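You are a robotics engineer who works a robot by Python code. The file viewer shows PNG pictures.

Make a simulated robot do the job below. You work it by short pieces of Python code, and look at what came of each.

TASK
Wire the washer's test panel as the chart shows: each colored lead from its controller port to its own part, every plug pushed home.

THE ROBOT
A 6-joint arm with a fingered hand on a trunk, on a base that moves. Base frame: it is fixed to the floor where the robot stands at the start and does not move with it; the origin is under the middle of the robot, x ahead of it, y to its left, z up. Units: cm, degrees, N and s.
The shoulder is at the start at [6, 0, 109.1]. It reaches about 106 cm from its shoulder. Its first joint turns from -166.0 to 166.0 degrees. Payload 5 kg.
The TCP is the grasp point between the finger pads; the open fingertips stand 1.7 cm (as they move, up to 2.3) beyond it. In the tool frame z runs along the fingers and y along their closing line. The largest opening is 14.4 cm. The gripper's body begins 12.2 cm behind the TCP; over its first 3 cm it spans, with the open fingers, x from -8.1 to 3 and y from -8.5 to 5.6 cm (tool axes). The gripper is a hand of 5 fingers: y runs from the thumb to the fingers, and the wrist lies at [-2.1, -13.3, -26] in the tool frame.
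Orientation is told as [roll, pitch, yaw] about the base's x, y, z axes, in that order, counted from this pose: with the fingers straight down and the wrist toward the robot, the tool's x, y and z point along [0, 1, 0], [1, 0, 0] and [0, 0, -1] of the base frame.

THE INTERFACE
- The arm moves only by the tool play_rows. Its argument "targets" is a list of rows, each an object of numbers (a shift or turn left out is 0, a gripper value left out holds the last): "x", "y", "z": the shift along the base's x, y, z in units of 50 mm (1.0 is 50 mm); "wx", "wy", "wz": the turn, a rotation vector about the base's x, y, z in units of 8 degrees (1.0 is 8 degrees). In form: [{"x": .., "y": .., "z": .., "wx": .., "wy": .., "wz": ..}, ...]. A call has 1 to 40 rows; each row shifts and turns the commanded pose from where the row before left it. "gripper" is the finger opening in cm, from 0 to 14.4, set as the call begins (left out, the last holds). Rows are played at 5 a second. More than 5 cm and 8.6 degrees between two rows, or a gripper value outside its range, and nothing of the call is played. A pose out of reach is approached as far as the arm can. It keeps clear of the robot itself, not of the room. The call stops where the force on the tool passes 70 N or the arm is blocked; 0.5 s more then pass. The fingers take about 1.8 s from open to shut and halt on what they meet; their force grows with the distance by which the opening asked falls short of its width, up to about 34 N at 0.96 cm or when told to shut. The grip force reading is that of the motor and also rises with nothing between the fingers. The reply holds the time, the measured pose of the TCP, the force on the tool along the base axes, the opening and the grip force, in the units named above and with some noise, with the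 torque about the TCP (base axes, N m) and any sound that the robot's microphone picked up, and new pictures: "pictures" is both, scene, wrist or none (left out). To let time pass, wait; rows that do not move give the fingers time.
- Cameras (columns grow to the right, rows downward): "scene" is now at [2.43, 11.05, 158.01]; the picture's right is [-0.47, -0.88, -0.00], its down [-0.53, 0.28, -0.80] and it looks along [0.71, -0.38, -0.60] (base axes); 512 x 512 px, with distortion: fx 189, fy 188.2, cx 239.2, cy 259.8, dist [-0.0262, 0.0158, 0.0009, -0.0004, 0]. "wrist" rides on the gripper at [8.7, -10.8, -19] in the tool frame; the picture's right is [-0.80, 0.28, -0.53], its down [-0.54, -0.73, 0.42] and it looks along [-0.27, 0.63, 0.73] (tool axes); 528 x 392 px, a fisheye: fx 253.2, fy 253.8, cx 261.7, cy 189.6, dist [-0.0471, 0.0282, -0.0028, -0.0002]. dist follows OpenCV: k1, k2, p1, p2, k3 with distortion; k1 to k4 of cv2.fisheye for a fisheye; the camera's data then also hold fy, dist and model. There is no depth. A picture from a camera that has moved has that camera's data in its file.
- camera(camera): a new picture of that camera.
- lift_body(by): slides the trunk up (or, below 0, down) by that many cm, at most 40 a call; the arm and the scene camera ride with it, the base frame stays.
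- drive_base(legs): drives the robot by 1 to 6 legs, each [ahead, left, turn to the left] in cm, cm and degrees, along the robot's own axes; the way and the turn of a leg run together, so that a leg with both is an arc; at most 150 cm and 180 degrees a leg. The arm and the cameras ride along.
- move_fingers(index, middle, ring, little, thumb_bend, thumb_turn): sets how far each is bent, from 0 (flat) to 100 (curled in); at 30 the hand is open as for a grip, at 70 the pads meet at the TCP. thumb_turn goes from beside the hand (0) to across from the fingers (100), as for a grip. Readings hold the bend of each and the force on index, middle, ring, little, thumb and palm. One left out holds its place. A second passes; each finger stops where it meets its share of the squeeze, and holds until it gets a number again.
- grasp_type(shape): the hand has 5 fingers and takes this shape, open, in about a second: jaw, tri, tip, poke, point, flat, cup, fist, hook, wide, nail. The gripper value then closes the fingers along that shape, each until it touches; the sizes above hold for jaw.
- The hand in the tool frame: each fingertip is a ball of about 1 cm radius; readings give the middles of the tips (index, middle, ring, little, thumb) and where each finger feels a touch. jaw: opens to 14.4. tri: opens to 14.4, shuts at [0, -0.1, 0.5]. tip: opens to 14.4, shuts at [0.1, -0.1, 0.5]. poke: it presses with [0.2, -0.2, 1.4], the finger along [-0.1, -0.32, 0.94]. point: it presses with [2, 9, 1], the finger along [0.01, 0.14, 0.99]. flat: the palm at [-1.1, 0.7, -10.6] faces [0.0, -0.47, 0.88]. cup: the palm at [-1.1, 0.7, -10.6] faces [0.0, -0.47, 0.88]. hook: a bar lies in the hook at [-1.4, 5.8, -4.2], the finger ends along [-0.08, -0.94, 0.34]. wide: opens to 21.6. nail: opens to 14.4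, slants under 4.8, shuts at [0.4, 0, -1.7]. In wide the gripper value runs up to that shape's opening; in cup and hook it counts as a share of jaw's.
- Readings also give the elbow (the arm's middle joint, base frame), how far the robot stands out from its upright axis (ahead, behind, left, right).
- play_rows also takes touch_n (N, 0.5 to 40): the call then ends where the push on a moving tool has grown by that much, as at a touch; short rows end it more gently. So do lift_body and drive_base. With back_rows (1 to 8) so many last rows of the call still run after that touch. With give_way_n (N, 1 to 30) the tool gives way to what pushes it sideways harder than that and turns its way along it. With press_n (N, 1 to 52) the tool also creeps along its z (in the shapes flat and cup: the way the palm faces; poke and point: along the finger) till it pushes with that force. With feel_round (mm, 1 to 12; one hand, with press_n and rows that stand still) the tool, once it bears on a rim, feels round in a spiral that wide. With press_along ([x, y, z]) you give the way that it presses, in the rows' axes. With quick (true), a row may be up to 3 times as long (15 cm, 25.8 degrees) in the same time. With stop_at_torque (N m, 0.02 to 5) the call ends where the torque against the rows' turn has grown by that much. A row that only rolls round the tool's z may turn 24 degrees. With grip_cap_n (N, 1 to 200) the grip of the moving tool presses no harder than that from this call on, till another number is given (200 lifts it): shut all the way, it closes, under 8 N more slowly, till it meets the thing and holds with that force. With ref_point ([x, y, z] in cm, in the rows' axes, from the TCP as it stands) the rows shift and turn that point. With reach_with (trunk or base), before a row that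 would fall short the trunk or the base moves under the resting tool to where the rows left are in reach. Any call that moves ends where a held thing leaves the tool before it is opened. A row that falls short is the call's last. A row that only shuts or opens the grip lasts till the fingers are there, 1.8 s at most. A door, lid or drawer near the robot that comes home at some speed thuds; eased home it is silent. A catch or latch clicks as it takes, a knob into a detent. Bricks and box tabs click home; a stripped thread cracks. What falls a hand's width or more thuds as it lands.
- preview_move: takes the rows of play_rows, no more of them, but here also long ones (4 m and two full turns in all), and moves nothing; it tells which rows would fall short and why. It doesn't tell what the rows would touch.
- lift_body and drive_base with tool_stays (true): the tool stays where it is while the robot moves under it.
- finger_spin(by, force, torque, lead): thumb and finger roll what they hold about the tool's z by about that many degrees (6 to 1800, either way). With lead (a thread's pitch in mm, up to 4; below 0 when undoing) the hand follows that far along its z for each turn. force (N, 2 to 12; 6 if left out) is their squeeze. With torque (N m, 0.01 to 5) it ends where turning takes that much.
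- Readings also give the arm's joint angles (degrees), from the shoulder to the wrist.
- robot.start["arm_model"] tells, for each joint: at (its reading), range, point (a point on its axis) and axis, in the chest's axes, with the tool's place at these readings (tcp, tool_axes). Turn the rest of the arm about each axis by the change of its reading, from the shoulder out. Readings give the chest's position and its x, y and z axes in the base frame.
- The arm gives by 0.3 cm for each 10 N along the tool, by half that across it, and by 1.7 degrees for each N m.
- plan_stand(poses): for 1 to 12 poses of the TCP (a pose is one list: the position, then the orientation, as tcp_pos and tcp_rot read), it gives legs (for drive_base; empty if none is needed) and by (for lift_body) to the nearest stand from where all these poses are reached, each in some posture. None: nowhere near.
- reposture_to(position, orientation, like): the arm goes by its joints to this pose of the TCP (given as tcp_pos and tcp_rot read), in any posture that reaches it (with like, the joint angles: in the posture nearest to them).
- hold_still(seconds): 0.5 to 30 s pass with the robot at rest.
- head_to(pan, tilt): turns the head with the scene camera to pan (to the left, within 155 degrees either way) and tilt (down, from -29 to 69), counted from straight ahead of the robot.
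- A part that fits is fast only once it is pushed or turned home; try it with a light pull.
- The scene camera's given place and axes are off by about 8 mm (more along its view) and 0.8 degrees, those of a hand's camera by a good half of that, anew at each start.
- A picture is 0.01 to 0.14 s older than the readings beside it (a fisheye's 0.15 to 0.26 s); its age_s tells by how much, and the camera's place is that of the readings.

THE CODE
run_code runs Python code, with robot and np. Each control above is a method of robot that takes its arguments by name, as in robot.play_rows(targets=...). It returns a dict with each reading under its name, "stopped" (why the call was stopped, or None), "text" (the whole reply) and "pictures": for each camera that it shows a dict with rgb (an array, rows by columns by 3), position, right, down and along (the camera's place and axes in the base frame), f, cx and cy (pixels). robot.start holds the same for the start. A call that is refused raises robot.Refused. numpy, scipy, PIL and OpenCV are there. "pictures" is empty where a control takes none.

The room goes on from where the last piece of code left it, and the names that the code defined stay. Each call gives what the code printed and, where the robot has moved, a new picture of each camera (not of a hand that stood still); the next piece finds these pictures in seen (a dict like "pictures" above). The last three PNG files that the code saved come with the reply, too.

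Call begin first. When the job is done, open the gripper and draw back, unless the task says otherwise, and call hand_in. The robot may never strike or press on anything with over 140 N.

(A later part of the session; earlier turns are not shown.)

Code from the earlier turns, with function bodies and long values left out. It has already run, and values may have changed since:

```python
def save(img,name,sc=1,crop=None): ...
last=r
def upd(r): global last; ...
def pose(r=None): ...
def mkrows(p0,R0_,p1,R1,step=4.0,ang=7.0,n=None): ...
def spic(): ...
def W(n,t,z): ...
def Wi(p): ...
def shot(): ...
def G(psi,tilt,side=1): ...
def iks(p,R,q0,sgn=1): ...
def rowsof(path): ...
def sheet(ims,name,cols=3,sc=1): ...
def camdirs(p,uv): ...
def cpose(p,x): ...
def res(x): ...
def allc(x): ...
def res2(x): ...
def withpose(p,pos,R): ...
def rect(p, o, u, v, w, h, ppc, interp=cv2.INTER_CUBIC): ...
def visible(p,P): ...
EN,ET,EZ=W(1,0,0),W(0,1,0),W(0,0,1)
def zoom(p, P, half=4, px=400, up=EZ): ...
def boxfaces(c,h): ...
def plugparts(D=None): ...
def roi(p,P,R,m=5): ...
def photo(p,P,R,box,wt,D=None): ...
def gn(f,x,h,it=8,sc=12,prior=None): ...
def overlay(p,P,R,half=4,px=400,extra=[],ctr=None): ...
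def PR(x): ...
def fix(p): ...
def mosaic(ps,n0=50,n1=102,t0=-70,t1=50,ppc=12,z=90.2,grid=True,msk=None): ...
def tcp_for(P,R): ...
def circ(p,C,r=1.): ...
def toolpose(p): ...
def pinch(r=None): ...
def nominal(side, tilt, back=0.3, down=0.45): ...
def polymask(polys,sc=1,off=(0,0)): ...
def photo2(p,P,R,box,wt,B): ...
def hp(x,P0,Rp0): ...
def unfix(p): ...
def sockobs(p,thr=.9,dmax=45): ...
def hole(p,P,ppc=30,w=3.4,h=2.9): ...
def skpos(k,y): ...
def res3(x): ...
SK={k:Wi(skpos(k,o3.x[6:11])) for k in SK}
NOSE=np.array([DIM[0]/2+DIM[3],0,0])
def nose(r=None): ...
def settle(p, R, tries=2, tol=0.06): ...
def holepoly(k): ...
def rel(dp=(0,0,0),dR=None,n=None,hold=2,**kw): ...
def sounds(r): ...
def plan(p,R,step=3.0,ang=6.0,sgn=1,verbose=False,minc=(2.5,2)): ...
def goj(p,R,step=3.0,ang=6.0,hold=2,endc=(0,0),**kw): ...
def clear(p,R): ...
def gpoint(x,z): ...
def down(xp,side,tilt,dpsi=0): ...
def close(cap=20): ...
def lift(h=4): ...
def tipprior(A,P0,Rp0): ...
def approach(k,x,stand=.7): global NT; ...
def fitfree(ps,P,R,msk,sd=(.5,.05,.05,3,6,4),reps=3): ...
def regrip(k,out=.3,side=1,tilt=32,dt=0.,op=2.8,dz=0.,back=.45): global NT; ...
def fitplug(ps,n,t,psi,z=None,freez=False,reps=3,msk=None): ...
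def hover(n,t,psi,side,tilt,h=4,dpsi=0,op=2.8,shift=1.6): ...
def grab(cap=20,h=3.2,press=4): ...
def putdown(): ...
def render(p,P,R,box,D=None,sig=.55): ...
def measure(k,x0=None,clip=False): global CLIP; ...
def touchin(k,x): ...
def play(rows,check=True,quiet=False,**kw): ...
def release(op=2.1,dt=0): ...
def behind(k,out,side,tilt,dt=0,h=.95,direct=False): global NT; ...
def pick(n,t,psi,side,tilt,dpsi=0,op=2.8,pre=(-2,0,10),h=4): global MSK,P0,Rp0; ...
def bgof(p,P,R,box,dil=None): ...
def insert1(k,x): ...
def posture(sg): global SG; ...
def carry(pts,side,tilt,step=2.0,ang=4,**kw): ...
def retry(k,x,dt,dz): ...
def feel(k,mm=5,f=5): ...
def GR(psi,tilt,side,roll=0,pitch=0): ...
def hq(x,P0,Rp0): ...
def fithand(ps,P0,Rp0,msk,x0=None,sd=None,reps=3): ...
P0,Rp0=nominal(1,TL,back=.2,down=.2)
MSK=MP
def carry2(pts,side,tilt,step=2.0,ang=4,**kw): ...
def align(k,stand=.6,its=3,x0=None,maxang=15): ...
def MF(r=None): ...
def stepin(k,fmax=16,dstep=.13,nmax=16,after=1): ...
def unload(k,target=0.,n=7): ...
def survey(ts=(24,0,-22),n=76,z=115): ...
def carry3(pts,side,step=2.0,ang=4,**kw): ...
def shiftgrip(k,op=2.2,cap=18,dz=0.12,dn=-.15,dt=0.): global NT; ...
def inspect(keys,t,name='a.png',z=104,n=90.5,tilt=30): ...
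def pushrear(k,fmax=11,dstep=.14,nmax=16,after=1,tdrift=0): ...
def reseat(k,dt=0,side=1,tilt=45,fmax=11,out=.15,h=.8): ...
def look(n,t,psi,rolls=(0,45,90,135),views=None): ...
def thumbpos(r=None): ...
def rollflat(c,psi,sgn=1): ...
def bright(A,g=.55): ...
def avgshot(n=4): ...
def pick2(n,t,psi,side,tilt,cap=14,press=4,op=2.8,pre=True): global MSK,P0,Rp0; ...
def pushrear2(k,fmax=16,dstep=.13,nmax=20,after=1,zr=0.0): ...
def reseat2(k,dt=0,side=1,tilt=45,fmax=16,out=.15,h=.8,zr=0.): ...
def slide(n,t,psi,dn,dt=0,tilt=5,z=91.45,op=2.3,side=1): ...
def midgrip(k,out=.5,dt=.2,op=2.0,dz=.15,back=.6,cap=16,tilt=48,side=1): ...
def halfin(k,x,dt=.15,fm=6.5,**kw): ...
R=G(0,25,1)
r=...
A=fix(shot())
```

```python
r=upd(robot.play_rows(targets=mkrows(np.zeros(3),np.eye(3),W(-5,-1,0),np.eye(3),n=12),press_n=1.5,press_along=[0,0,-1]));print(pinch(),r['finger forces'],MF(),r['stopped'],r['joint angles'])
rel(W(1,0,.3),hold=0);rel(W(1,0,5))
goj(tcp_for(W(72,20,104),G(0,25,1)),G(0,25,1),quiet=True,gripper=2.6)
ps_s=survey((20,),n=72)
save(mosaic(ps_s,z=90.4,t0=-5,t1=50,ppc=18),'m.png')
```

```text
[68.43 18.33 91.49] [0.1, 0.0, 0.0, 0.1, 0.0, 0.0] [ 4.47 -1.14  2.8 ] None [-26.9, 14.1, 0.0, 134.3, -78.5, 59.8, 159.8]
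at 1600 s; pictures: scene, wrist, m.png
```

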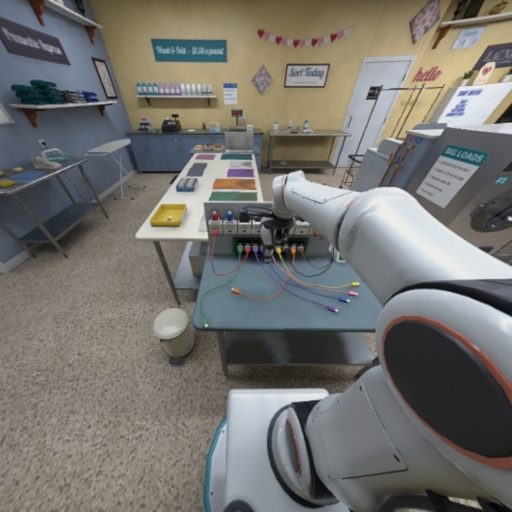

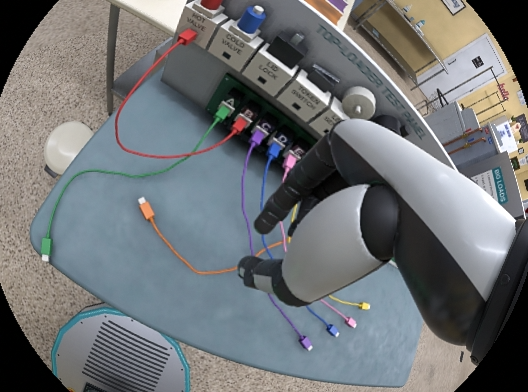

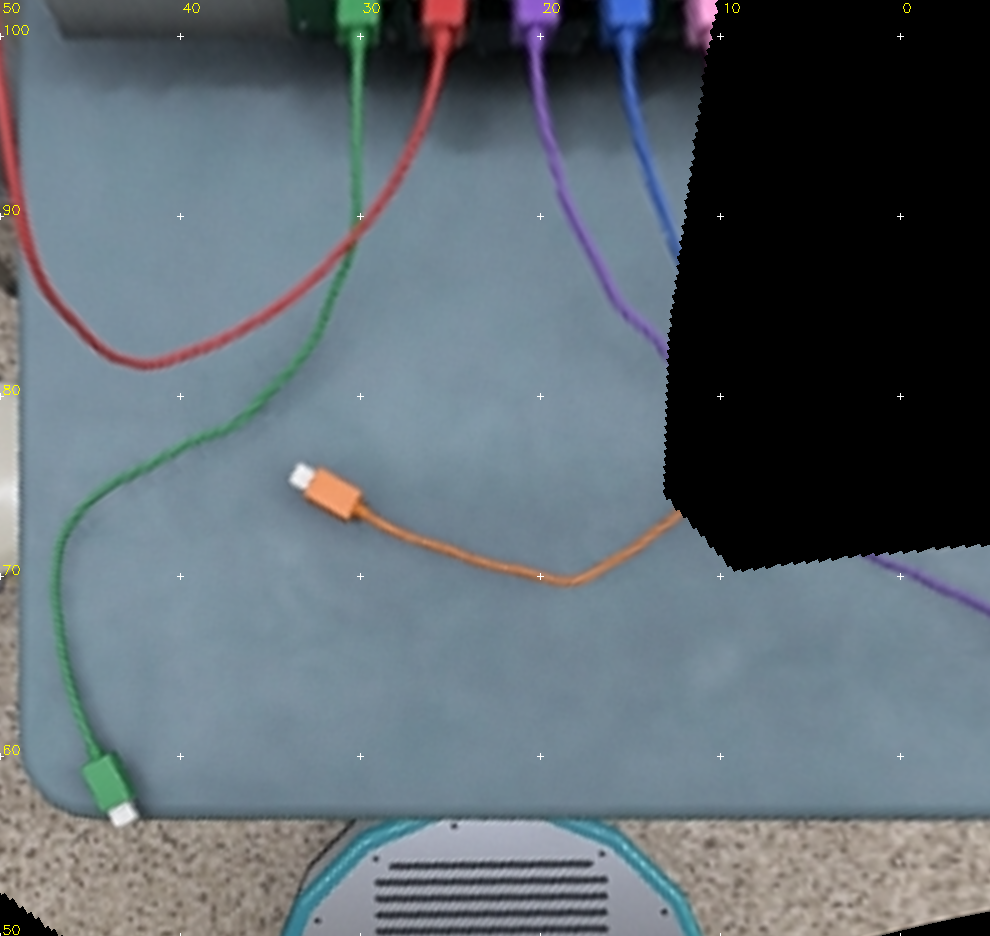

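```python
goj(tcp_for(W(82,5,110),G(0,30,1)),G(0,30,1),quiet=True)
A=inspect(['G','H','I'],1,name='b.png',n=90,z=104.5)
goj(tcp_for(W(80,0,112),G(0,25,1)),G(0,25,1),quiet=True)
ps_s=survey((-14,),n=72)
save(mosaic(ps_s,z=90.4,t0=-40,t1=35,ppc=16),'m.png')
for (n,t,z,psi) in [(70,-17.3,91.2,-112),(68,-17.3,101.3,-112),(65,-10.3,91.2,-122),(63,-10.3,101.3,-122),(73.7,-23,91.2,-102),(79.5,-27,91.2,-84)]:
    R=G(psi,45,-1);p=tcp_for(W(n,t,z),R)
    print(n,t,z,psi,[None if q is None else q.round() for q in (iks(p,R,last['joint angles'],-1),iks(p,R,last['joint angles'],1))],np.round(clear(p,R),1))
```

```text
70 -17.3 91.2 -112 [array([ 15.,  25.,   0., 123.,  90., -48., -84.]), array([  15.,   25.,    0.,  123., -115.,   48.,   70.])] [ 1.2 21.1]
68 -17.3 101.3 -112 [array([  16.,   10.,    0.,  126.,  104.,  -46., -105.]), array([  16.,   10.,    0.,  126., -100.,   46.,   51.])] [11.3 22.4]
65 -10.3 91.2 -122 [array([  5.,  22.,   0., 128., 110., -60., -79.]), array([   5.,   22.,    0.,  128., -103.,   60.,   68.])] [ 1.2 25.2]
63 -10.3 101.3 -122 [array([  5.,   6.,   0., 130., 121., -63., -96.]), array([  5.,   6.,   0., 130., -93.,  63.,  50.])] [11.3 27.2]
73.7 -23 91.2 -102 [array([ 23.,  27.,   0., 119.,  68., -36., -84.]), array([  24.,   28.,    0.,  119., -131.,   36.,   77.])] [ 1.2 18.6]
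79.5 -27 91.2 -84 [array([ 32.,  32.,   0., 112.,  21., -23., -64.]), None] [ 1.2 14.1]
at 1613 s; pictures: scene, wrist, b.png, m.png
```

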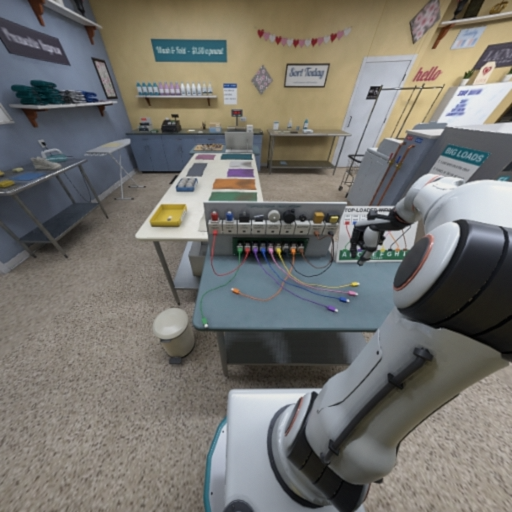

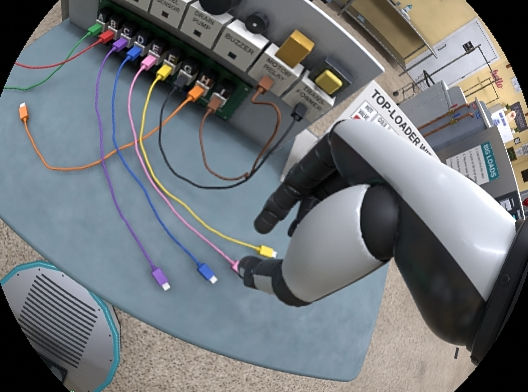

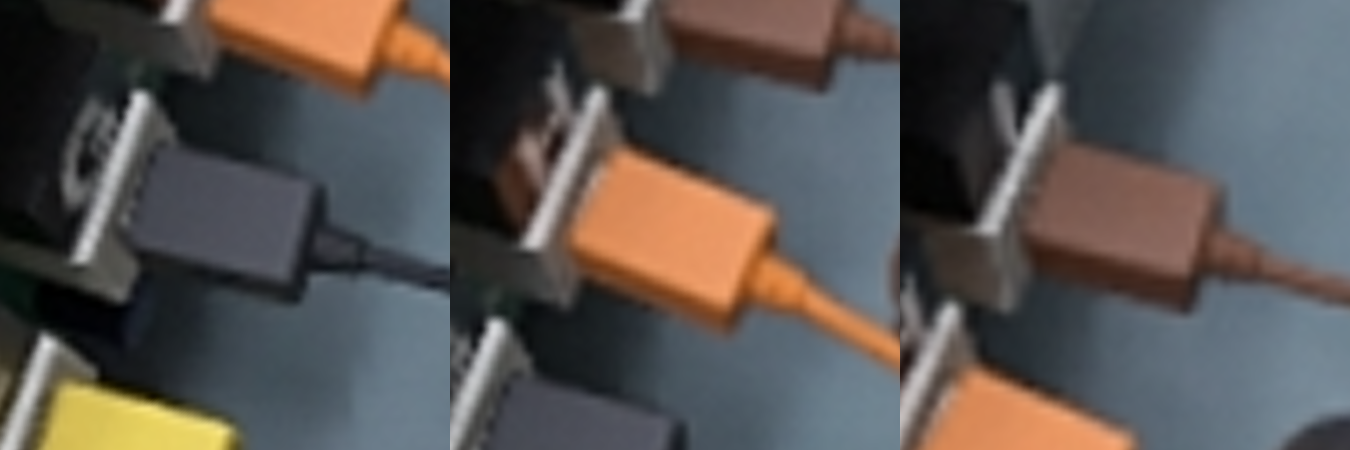

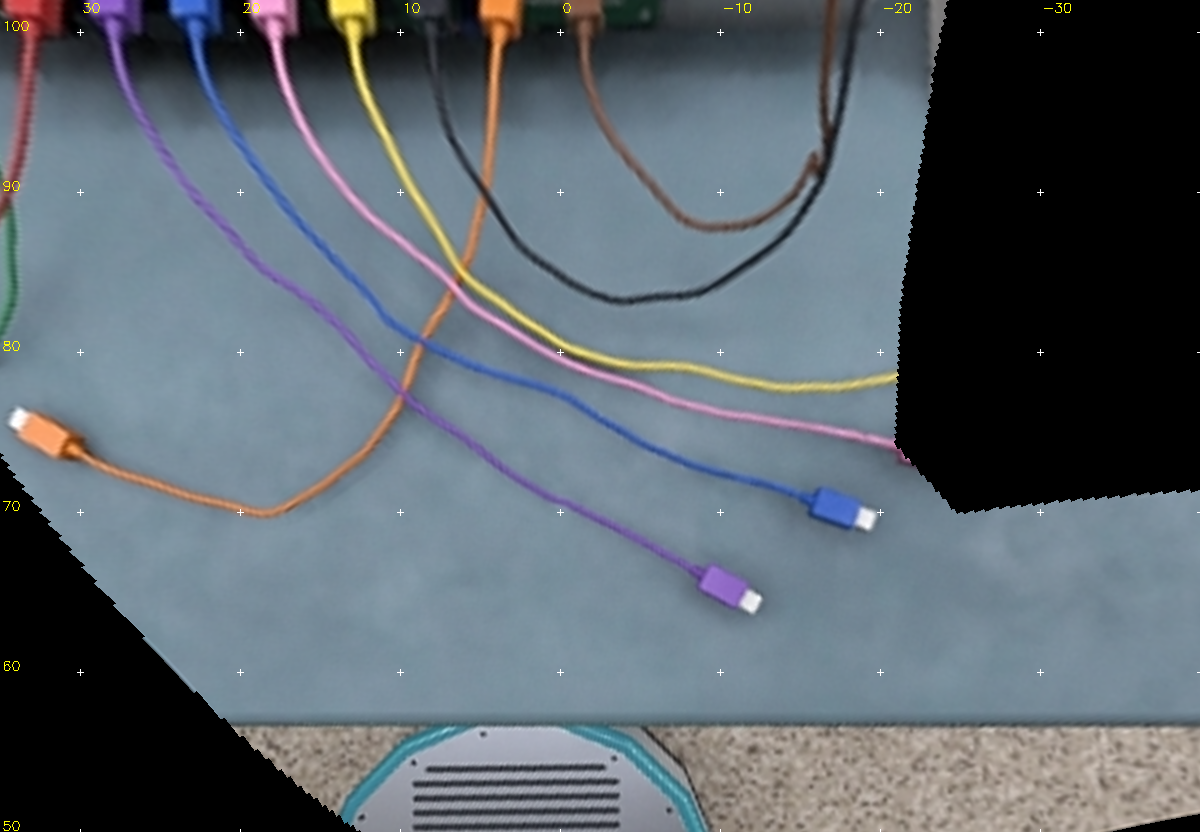

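```python
goj(tcp_for(W(84,2,107),G(0,40,1)),G(0,40,1),quiet=True)
im=reseat('H',dt=0,fmax=10,out=.1)
A=inspect(['G','H','I'],1,name='b.png',n=90,z=104.5)
save(im,'a.png')
```

```text
lin 0 0 27 clear [16.97 12.7 ] q1 [ -1.   8.   0. 121. -87.  46. 150.]
behind [-4.37 -0.04  0.86] [0.1, 0.0, 0.0, 0.0, 0.0, 0.0] [-0.43 -0.13  1.14] [0.3, 0.6, 0.62] [-0.02, -1.03, 0.42]
0.57,-0.02,-0.01:(-1,-0,1|-0.3) 0.69,-0.05,0.04:(-2,-0,1|-0.3) 0.90,-0.10,0.09:(-3,0,2|-0.3) 0.81,-0.16,-0.03:(-4,0,2|-0.3) 0.87,-0.20,0.01:(-7,-0,1|-0.3) 0.97,-0.18,-0.02:(-7,-1,2|-0.3) 1.14,-0.25,0.02:(-8,-1,3|-0.3) 1.16,-0.32,0.00:(-11,-1,3|-0.3)
snap False tips [0.3, 0.53, 0.58] [-0.05, -1.11, 0.46] [[0.3, 0.15, 0.93], None, None, None, None]
at 1637 s; pictures: scene, wrist, b.png, a.png
```

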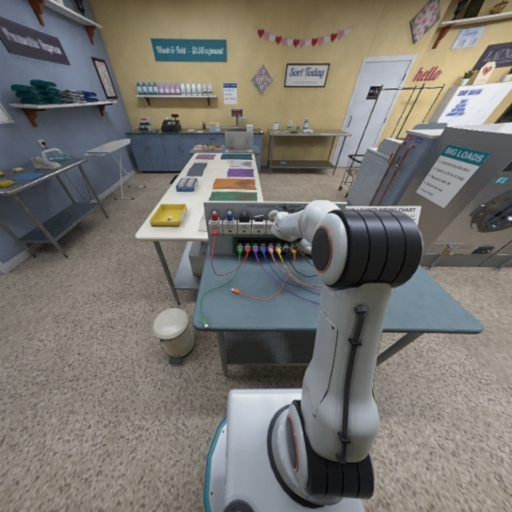

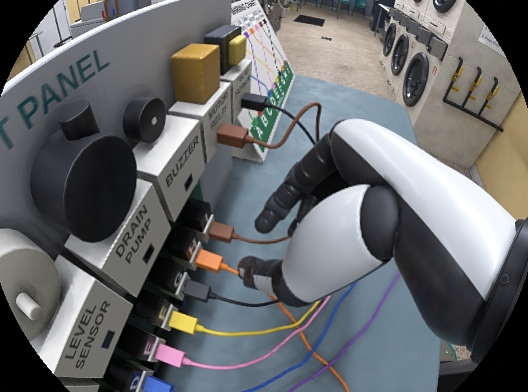

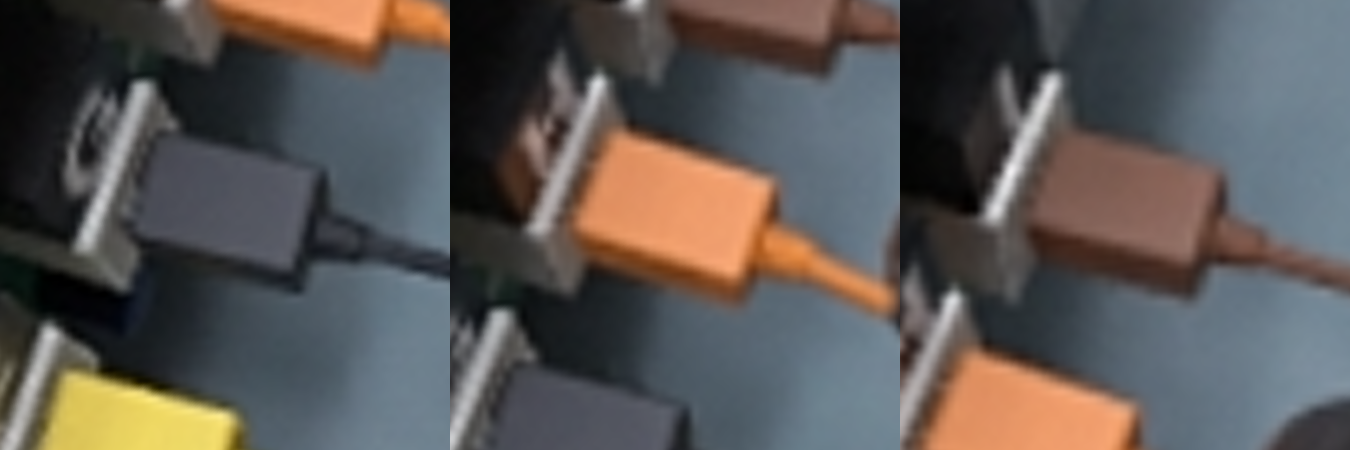

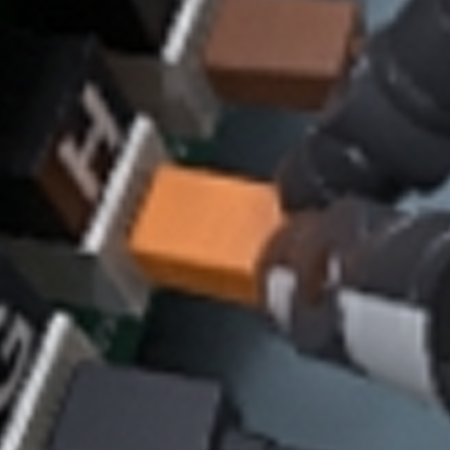

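```python
im=reseat('G',dt=0,fmax=10,out=.1)
A=inspect(['F','G','H'],6,name='b.png',n=90,z=104.5)
save(im,'a.png')
```

```text
behind [-4.31  0.07  0.57] [0.0, 0.0, 0.0, 0.0, 0.0, 0.0] [-0.58  0.29  1.39] [0.31, 0.7, 0.59] [-0.03, -0.86, 0.4]
0.63,0.09,-0.21:(-1,0,1|-0.3) 0.73,0.15,0.00:(-1,-0,1|-0.3) 0.86,0.15,-0.11:(-1,-0,1|-0.3) 0.90,0.05,-0.01:(-3,-1,1|-0.2) 0.94,0.04,-0.03:(-4,-0,2|-0.2) 0.91,0.02,-0.23:(-7,-0,2|-0.2) 0.95,0.01,-0.24:(-10,-0,2|-0.3) 0.99,-0.08,-0.20:(-11,-1,3|-0.3)
snap False tips [0.2, 0.77, 0.48] [-0.09, -0.61, 0.32] [[0.43, 0.55, 1.05], None, None, None, None]
at 1655 s; pictures: scene, wrist, b.png, a.png
```

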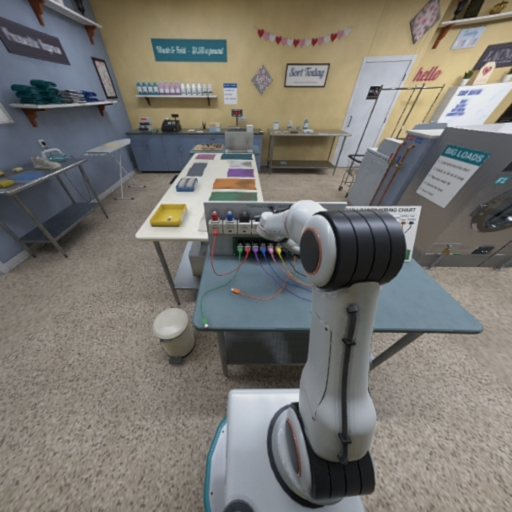

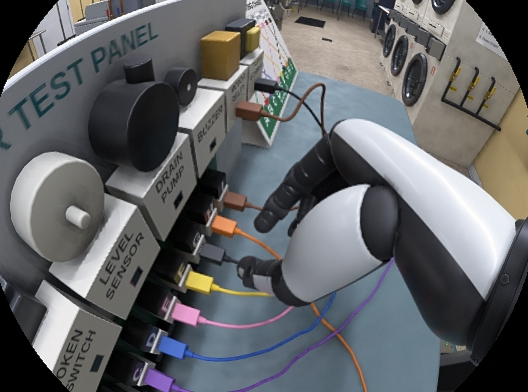

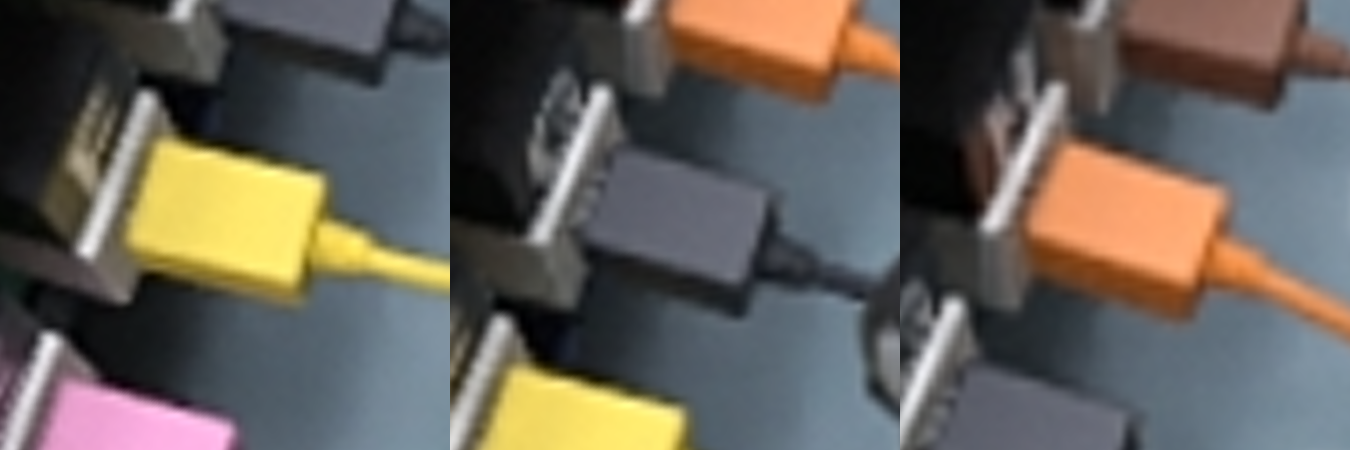

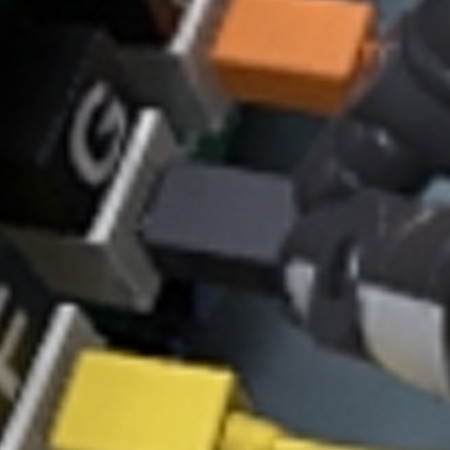

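```python
def chk(pts,side=-1,tilt=45):
    for (n,t,z,psi) in pts:
        R=G(psi,tilt,side);p=tcp_for(W(n,t,z),R);q=iks(p,R,last['joint angles'],side);print(n,t,z,psi,None if q is None else q.round(),np.round(clear(p,R),1))
pb_=[(74,-13,96,-85),(77,-9,98,-60),(79,-6,100,-40),(81,-2,106,-10),(81,10,113,0),(82,25,113,0),(88,34.87,110.2,0)]
chk(pb_+[(95,34.87,110,0)])
goj(tcp_for(W(80,5,112),G(0,25,1)),G(0,25,1),quiet=True)
posture(-1)
x=pick2(70.1,-17.3,-110,-1,45,cap=16,op=2.6)
```

```text
74 -13 96 -85 [ 18.  13.   0. 131.  52. -29. -81.] [ 6. 17.]
77 -9 98 -60 [ 24.   9.   0. 133. -20. -22. -35.] [ 8.  15.7]
79 -6 100 -40 [ 30.  10.   0. 128. -66. -34.   1.] [10.  14.7]
81 -2 106 -10 [ 34.  14.   0. 113. -92. -66.  25.] [16.  14.6]
81 10 113 0 [ 24.   5.   0. 113. -96. -69.  36.] [23.  15.3]
82 25 113 0 [  4.   1.   0. 117. -98. -50.  38.] [23.  14.3]
88 34.87 110.2 0 [ -8.  13.   0. 107. -98. -37.  38.] [20.2  8.3]
95 34.87 110 0 [  -7.   23.    0.   93. -103.  -40.   44.] [20.   1.3]
t 1665.6 pos [66.15, -15.41, 116.17] rot [-35.2, 0.1, -15.3] F [0.0, -0.2, 0.5] M [-0.04, -0.04, 0.01] w 2.67 gf 0.0 ff [0.1, 0.1, 0.0, 0.0, 0.0, 0.0] q [-2.8, -18.2, 0.0, 128.2, 142.5, -47.1, -145.7] 
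plug [  70.13  -16.94   90.62 -108.44] 8.9 q [14.7, 17.0, 0.0, 127.0, 93.0, -45.8, -92.2]
down [ 70.19 -16.75  91.39] want [ 70.22 -16.65  91.2 ] F [-0.1   0.21  0.17] [0.03, 0.01, 0.01] [0.1, 0.1, 0.0, 0.1, 0.1, 0.0] [-0.07, 2.19, 0.53] [0.1, -2.4, 0.43]
closed [ 70.21 -16.71  91.34] 1.31 [18.8, 0.1, 0.1, 0.1, 14.5, 0.0] [[0.29, 1.12, 0.95], None, None, None, [0.03, -0.77, 0.42]] [0.77 0.09 4.66]
lifted [ 70.06 -16.76  94.27] 1.32 [7.1, 0.0, 0.1, 0.0, 7.2, 0.0] [[0.07, 0.83, 0.52], None, None, None, [-0.02, -0.93, 0.34]] [0.12, 1.65, 0.62] [0.0, -1.93, 0.4] None
inhand [ 0.26 -0.04 -0.06 -1.36  4.09 -1.44] 5.5
at 1679 s; pictures: scene, wrist, a.png
```

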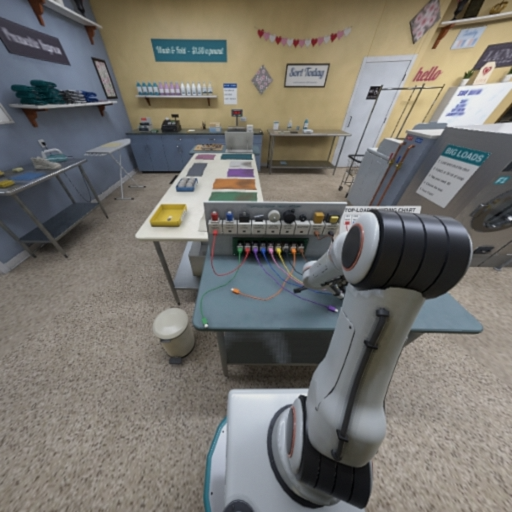

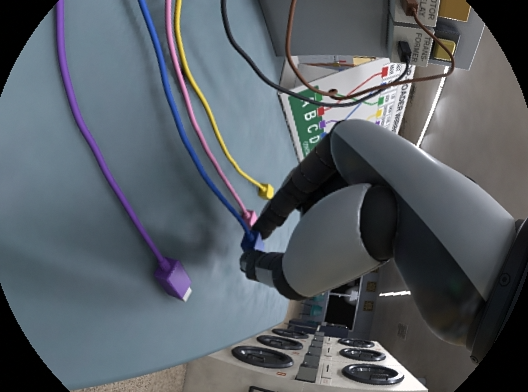

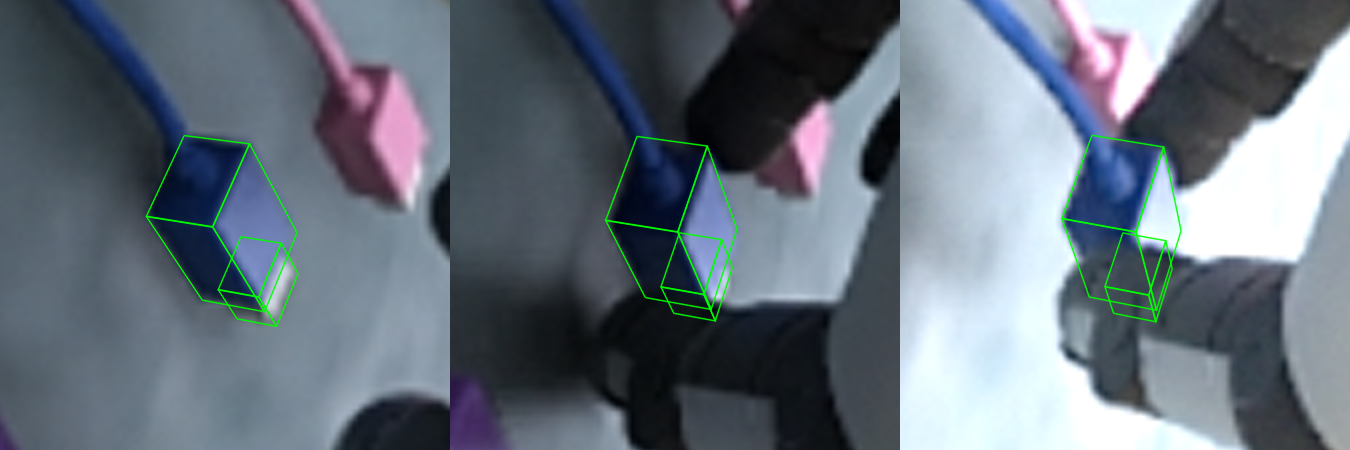

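```python
carry([(72,-12,96,-85),(74,-8,98,-60),(76,-5,100,-40),(78,0,106,-10),(79,10,112,0)],-1,45)
S1=spic()['rgb']
carry([(81,25,113,0),(87,34.87,110.4,0)],-1,45)
S2=spic()['rgb']
sheet([S1[190:340,185:385],S2[190:340,185:385]],'s.png',2,3.5)
A,x,e,P,Rp,d,ang=measure('U2',x);print(x,e,d,ang,last['fingertips'][0],last['fingertips'][4])
save(overlay(A,P,Rp,6,600,extra=[holepoly('U2')]),'a.png')
```

```text
carry [ 72.12 -11.71  96.03] 1.09 14.7 [ 0.55  0.26 -0.4 ] [16.7, 10.7, 0.0, 134.9, 53.6, -30.2, -81.1]
carry [74.04 -8.22 97.9 ] 1.13 10.9 [ 0.2  -0.36  0.4 ] [25.1, 5.3, 0.0, 138.3, -20.6, -24.3, -33.5]
carry [ 75.67  -4.98 100.13] 1.18 13.8 [ 0.41  0.01 -0.4 ] [30.3, 5.1, 0.0, 134.2, -65.3, -34.8, -0.8]
carry [ 78.12  -0.08 105.88] 1.12 14.3 [ 0.59 -0.25 -0.5 ] [34.2, 8.9, 0.0, 119.1, -91.7, -65.0, 22.7]
carry [ 79.12   9.91 111.99] 1.31 7.6 [0.34 1.03 0.  ] [24.5, 3.1, 0.0, 116.4, -95.7, -68.8, 33.9]
carry [ 80.96  25.04 112.86] 1.16 7.9 [ 0.81 -0.29  0.1 ] [4.1, -0.2, 0.0, 119.0, -97.6, -49.4, 37.1]
carry [ 87.12  34.91 110.39] 1.19 11.2 [-0.54  0.06 -1.3 ] [-8.0, 11.4, 0.0, 108.8, -97.6, -37.2, 36.9]
[ 0.3  -0.    0.04 -2.2  -1.93 -0.37] 4.974852580177081 [-6.55  0.08  0.52] [-2.16 -2.    0.14] [0.1, 1.63, 0.58] [0.01, -1.85, 0.43]
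at 1694 s; pictures: scene, wrist, s.png, a.png
```

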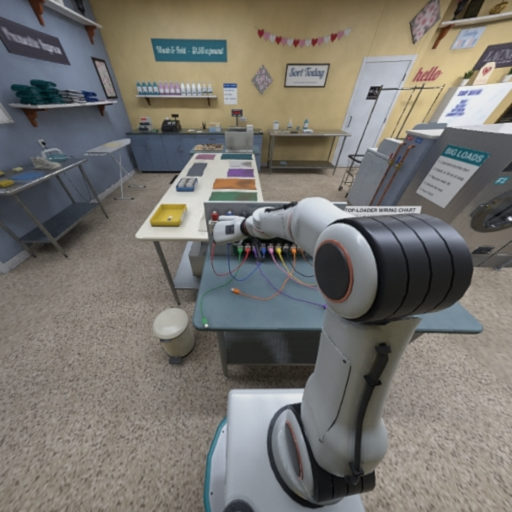

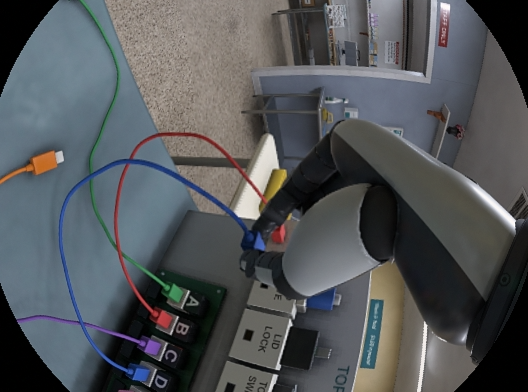

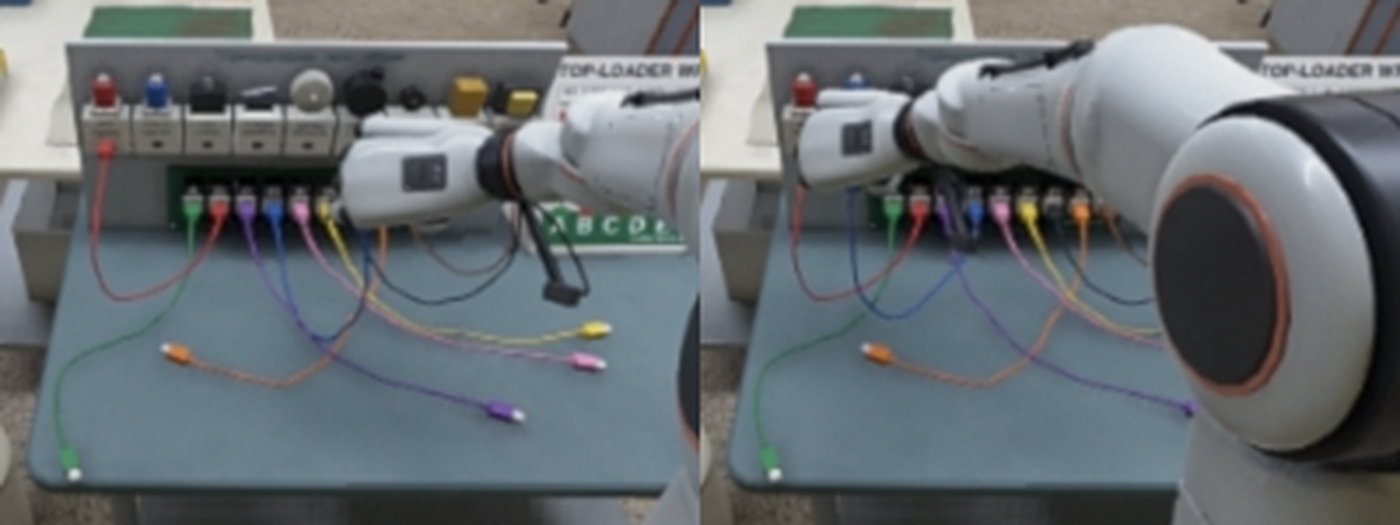

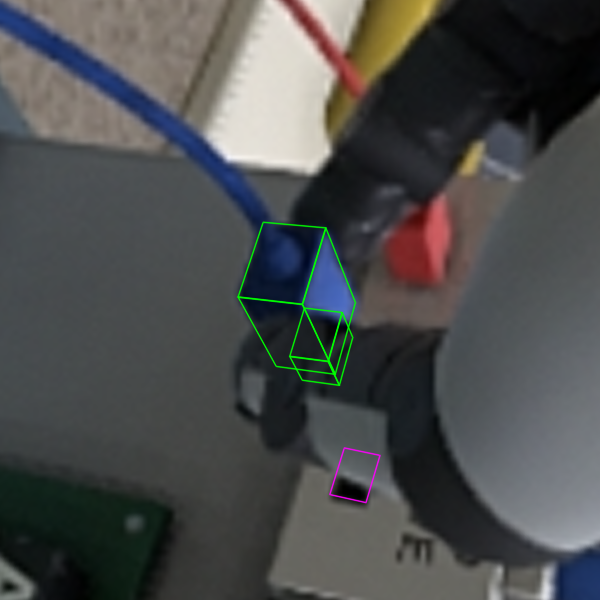

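```python
x,d=insert1('U2',x);print(last['fingertips'][0],last['fingertips'][4],last['finger forces'])
```

```text
clear at home [19.9  1.2]
inhand [ 0.33 -0.    0.05 -0.73 -1.92 -0.09] 5.0 nose [-1.64 -0.    0.03] ang [ 1.35 -0.19  0.12]
inhand [ 0.31 -0.    0.06 -0.72 -1.93 -0.17] 4.6 nose [-0.71  0.2   0.16] ang [ 1.48 -0.21 -0.13]
inhand [ 0.37  0.01  0.09 -1.72 -2.24 -0.17] 5.0 nose [-0.62 -0.    0.05] ang [ 0.3  -0.3  -0.11]
touch: kin [0.54 0.01 0.18] vis [ 0.48 -0.02  0.06] [ 0.09 -0.36  0.01] inhand [ 0.28  0.02  0.09 -2.12 -2.06 -0.1 ] 4.6 F [-0.47  0.44 -0.01] M [0.03 0.02 0.02]
[0.14, 1.63, 0.58] [0.02, -1.81, 0.42] [7.2, 0.0, 0.0, 0.1, 6.7, 0.0]
at 1703 s; pictures: scene, wrist, a.png
```

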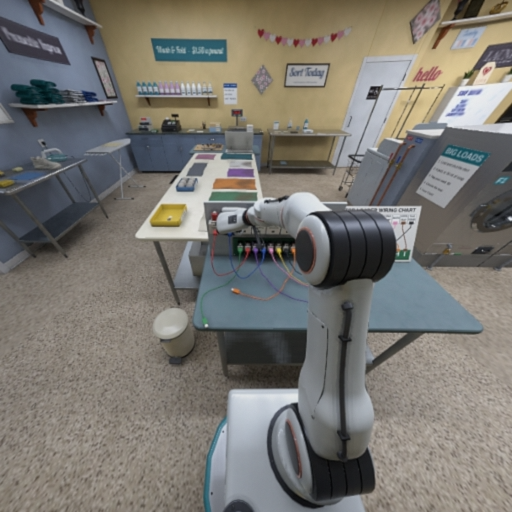

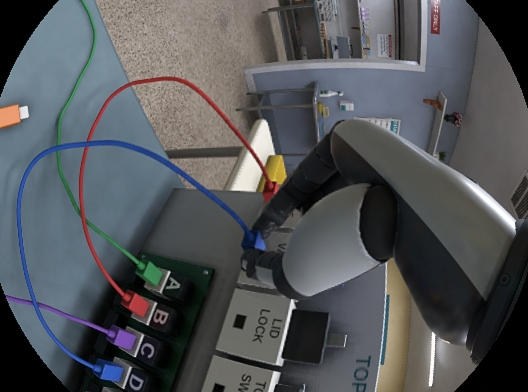

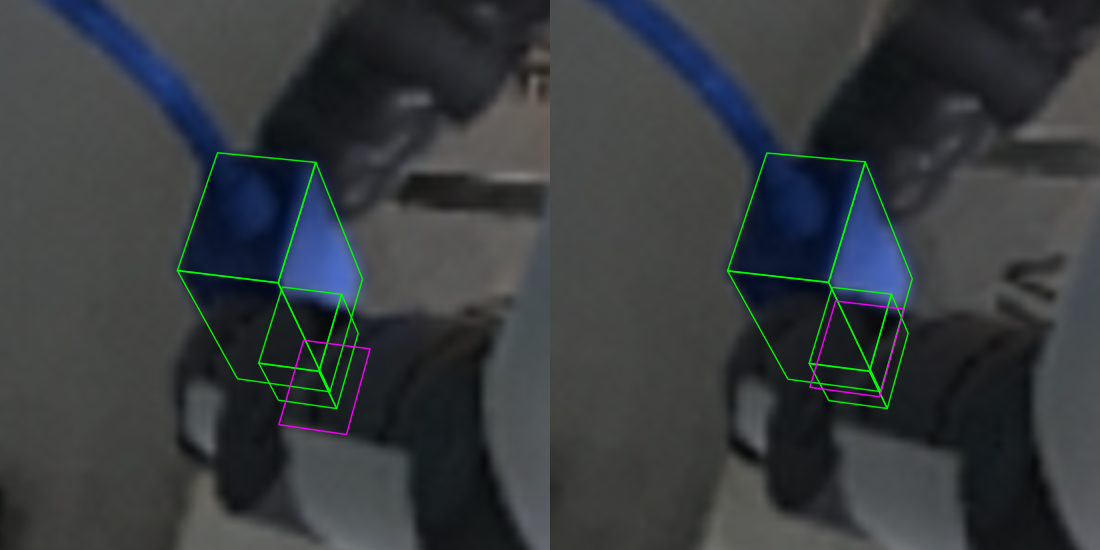

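```python
def finishU(k,dn=.15):
    sn=stepin(k,6.5,dstep=.11,nmax=8)
    dx=last['fingertips'][4][0]-last['fingertips'][0][0]
    assert abs(dx)<.5 and nose()[0]-SK[k][0]>.6
    unload(k,-1.0)
    A=shiftgrip(k,op=2.4,cap=16,dz=.12,dn=dn)
    ims=[overlay(bright(A,.7),W(*SK[k])-EN*1.4,None,4,450,extra=[holepoly(k)])];save(ims[0],'a.png')
    assert last['finger forces'][0]>4 and last['fingertips'][0][1]-last['fingertips'][4][1]>3.1
    sn=stepin(k,16,dstep=.12)
    if sn:
        unload(k,1.0);release(2.4)
    A=fix(shot());ims.append(overlay(bright(A,.7),W(*SK[k])-EN*1.4,None,4,450));sheet(ims,'a.png',2);return sn
sn=finishU('U2')
```

```text
0.56:(-0,1,0|-0.1) 0.57:(-2,0,0|0.0) 0.74:(-3,1,0|0.0) 0.86:(-4,-0,0|0.0) 0.89:(-6,-0,1|0.0) 0.90:(-7,-0,0|0.0)
snap False tips [0.14, 1.63, 0.58] [0.16, -1.7, 0.39] M [ 0.01  0.03 -0.03] w 1.23 15.7
unload [ 0.79 -0.12  0.18] [-1.7  -0.6  -0.24] []
open 2.5 [0.0, 0.1, 0.1, 0.0, 0.0, 0.1] [-0.52 -0.12 -0.23]
lowered [-2.18 -0.01  0.24] 2.5 [0.0, 0.0, 0.1, 0.0, 0.0, 0.0] [-0.11 -0.25 -0.01]
closed [-2.31 -0.16  0.11] 1.45 [13.9, 0.1, 0.0, 0.0, 13.9, 0.0] [0.12, 1.64, 0.53] [0.05, -1.72, 0.32] [ 0.36 -0.4  -0.05]
['heard: snap']
0.69:(0,0,-0|-0.1) 0.79:(-3,-0,-0|-0.1) 0.83:(-6,0,0|-0.0) 0.93:(-8,-0,-0|-0.0) 1.02:(-9,-0,-0|0.1) 1.04:(-11,0,-1|0.1) 1.30:(-10,0,0|-0.0) 1.30:(-9,-1,-0|-0.0)heard: snap 1.35:(-10,0,0|-0.0)
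snap True tips [0.1, 1.6, 0.51] [0.09, -1.69, 0.32] M [ 0.    0.03 -0.02] w 1.45 16.0
unload [ 1.27 -0.13  0.15] [ 0.34  0.06 -0.04] []
open 2.45 [0.1, 0.1, 0.1, 0.0, 0.1, 0.0] [ 0.22 -0.06 -0.61]
released [ 91.61  34.63 114.46] 2.33 [-0.2   0.23  0.07]
at 1732 s; pictures: scene, wrist, a.png
```

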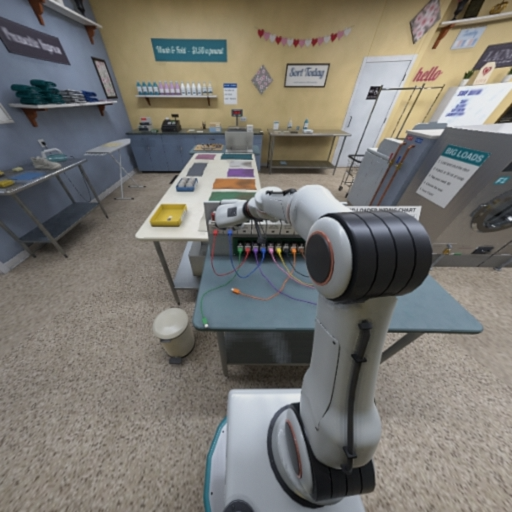

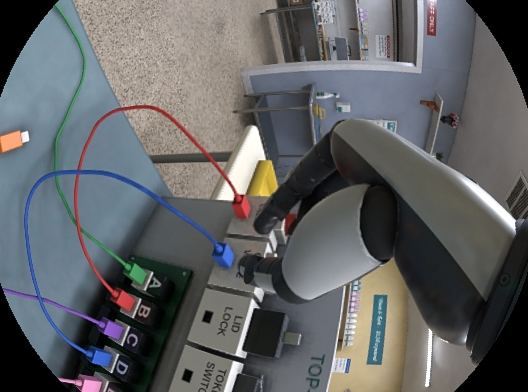

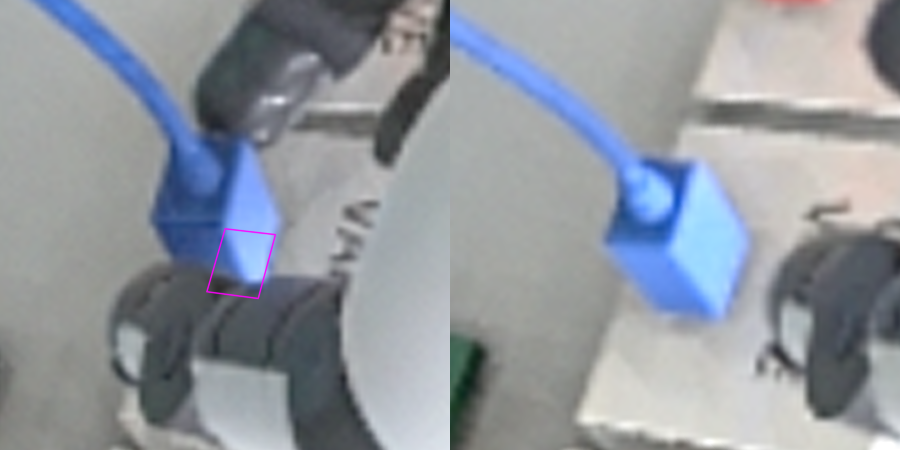

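```python
def via(pts,side=-1,tilt=45,**kw):
    for n,t,z,psi in pts:
        R=G(psi,tilt,side);goj(tcp_for(W(n,t,z),R),R,quiet=True,hold=0,**kw)
via([(82,28,117,0),(76,5,114,0),(73,-8,104,-40),(74,-20,101,-70)],gripper=2.6)
S1=spic()['rgb'];save(S1,'s.png',5,crop=(185,190,425,340))
x=pick2(79.5,-27,-82,-1,45,cap=16,op=2.6)
```

```text
plug [ 79.17 -26.41  90.62 -79.82] 11.1 q [33.5, 25.0, 0.0, 115.4, 12.5, -19.0, -60.2]
down [ 79.04 -26.26  91.28] want [ 79.11 -26.11  91.2 ] F [-0.18  0.17  1.29] [0.01, 0.03, -0.01] [0.0, 0.0, 0.0, 0.0, 1.4, 0.1] [0.06, 2.24, 0.67] [0.05, -2.5, 0.39]
closed [ 79.19 -26.49  91.37] 1.29 [19.2, 0.0, 0.1, 0.0, 14.2, 0.0] [[0.15, 1.07, 0.93], None, None, None, [-0.03, -0.89, 0.44]] [0.85 0.2  4.56]
lifted [ 78.94 -26.29  94.26] 1.29 [7.1, 0.0, 0.0, 0.1, 7.2, 0.0] [[0.07, 0.84, 0.56], None, None, None, [-0.05, -0.97, 0.36]] [0.15, 1.58, 0.52] [-0.01, -1.89, 0.42] None
inhand [-0.14 -0.01 -0.02 -1.7   1.91  1.96] 9.7
at 1754 s; pictures: scene, wrist, s.png, a.png
```

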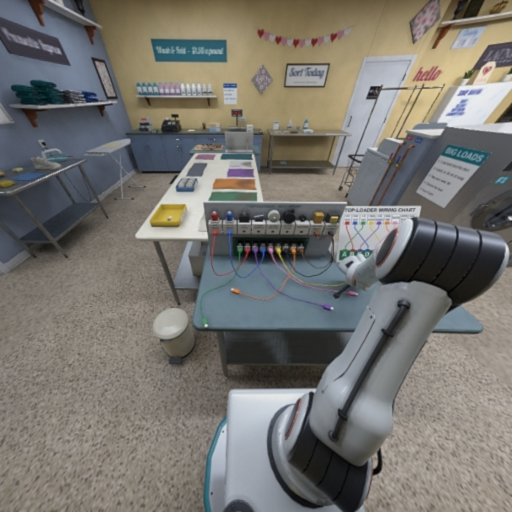

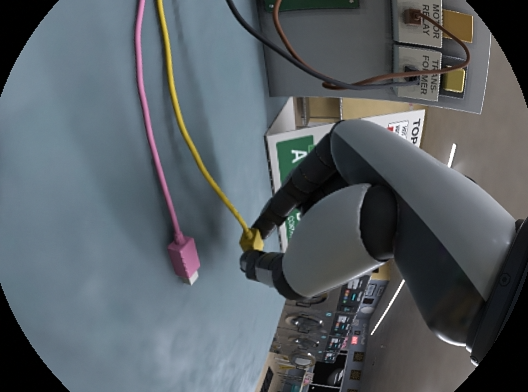

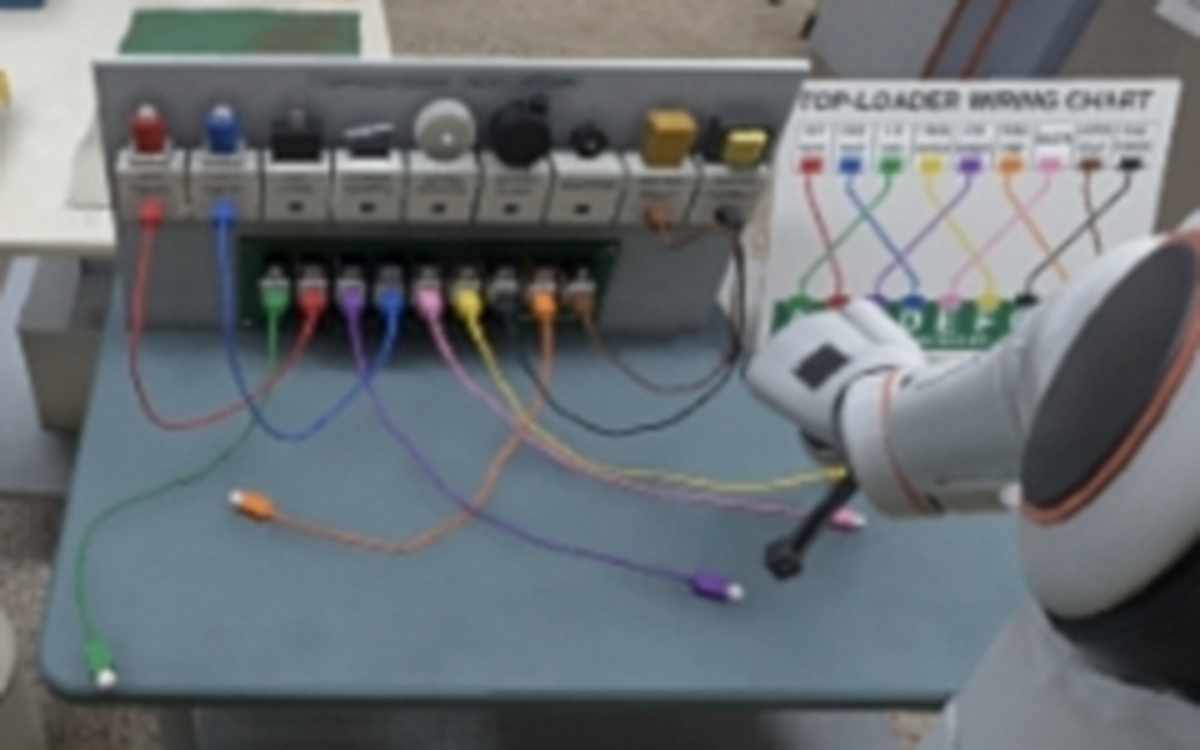

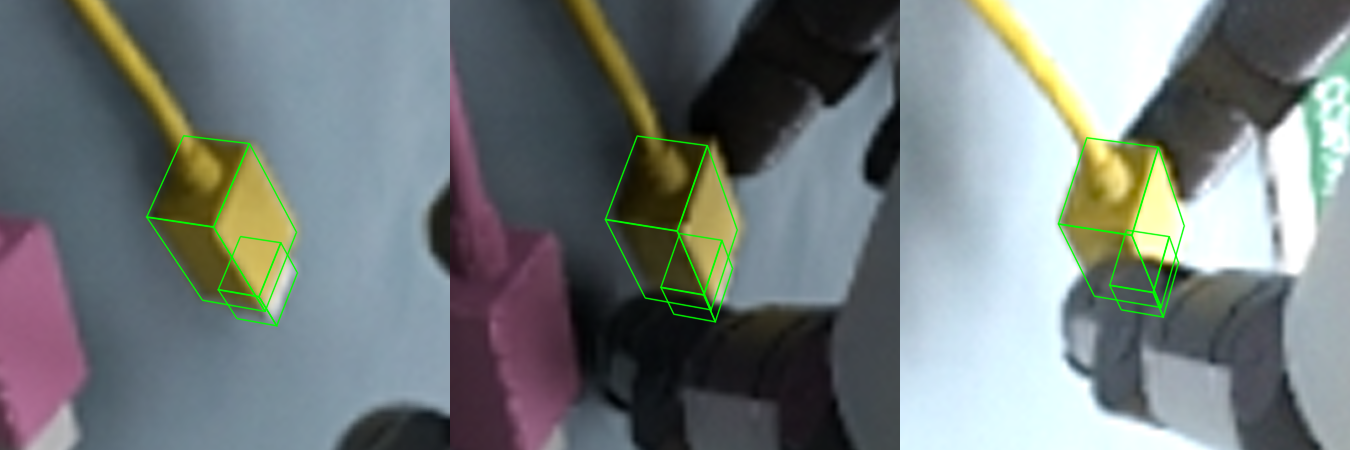

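```python
carry([(76,-20,98,-75),(75,-12,100,-50),(76,-6,103,-25),(78,2,109,-5),(80,12,113,0),(87,20.87,110.4,0)],-1,45)
A=avgshot(3);x,e,wp=fithand([A],P0,Rp0,MSK,x);P,Rp=wp(A,x);print(x,e,Wi(P+Rp@NOSE)-SK['U4'],last['fingertips'][0],last['fingertips'][4],last['finger forces'],tipprior(A,P0,Rp0))
sheet([overlay(A,P,Rp,3,600,extra=[holepoly('U4')]),overlay(A,P,None,3,600)],'a.png',2)
```

```text
carry [ 76.04 -19.99  98.07] 1.22 12.9 [-0.9   0.27  0.4 ] [30.3, 14.9, 0.0, 125.1, 2.1, -18.0, -52.6]
carry [ 74.88 -12.   100.12] 1.06 14.6 [-0.49  1.01  0.8 ] [35.0, 7.3, 0.0, 131.7, -60.7, -31.4, -3.1]
carry [ 76.07  -5.99 102.92] 1.17 14.9 [-0.39  1.03  0.  ] [37.9, 7.6, 0.0, 125.9, -85.1, -53.0, 14.9]
carry [ 77.98   2.09 108.83] 1.03 14.9 [ 0.03 -1.24 -0.1 ] [33.2, 7.2, 0.0, 116.3, -94.2, -70.9, 28.6]
carry [ 79.92  11.84 113.04] 1.31 7.2 [-0.31 -1.12  0.8 ] [21.6, 2.1, 0.0, 116.4, -95.8, -66.1, 34.4]
carry [ 87.24  20.9  110.32] 1.17 11.1 [-0.77 -0.21 -0.6 ] [8.5, 11.4, 0.0, 108.8, -96.2, -53.3, 34.8]
[-0.04 -0.02  0.01 -2.8  -1.47  0.78] 8.281468393052554 [-6.89  0.26  0.36] [0.13, 1.56, 0.59] [0.02, -1.82, 0.42] [7.2, 0.1, 0.1, 0.0, 7.2, 0.1] [ 0.02 -0.03 -0.21 -3.36  0.   -0.72]
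at 1770 s; pictures: scene, wrist, a.png
```

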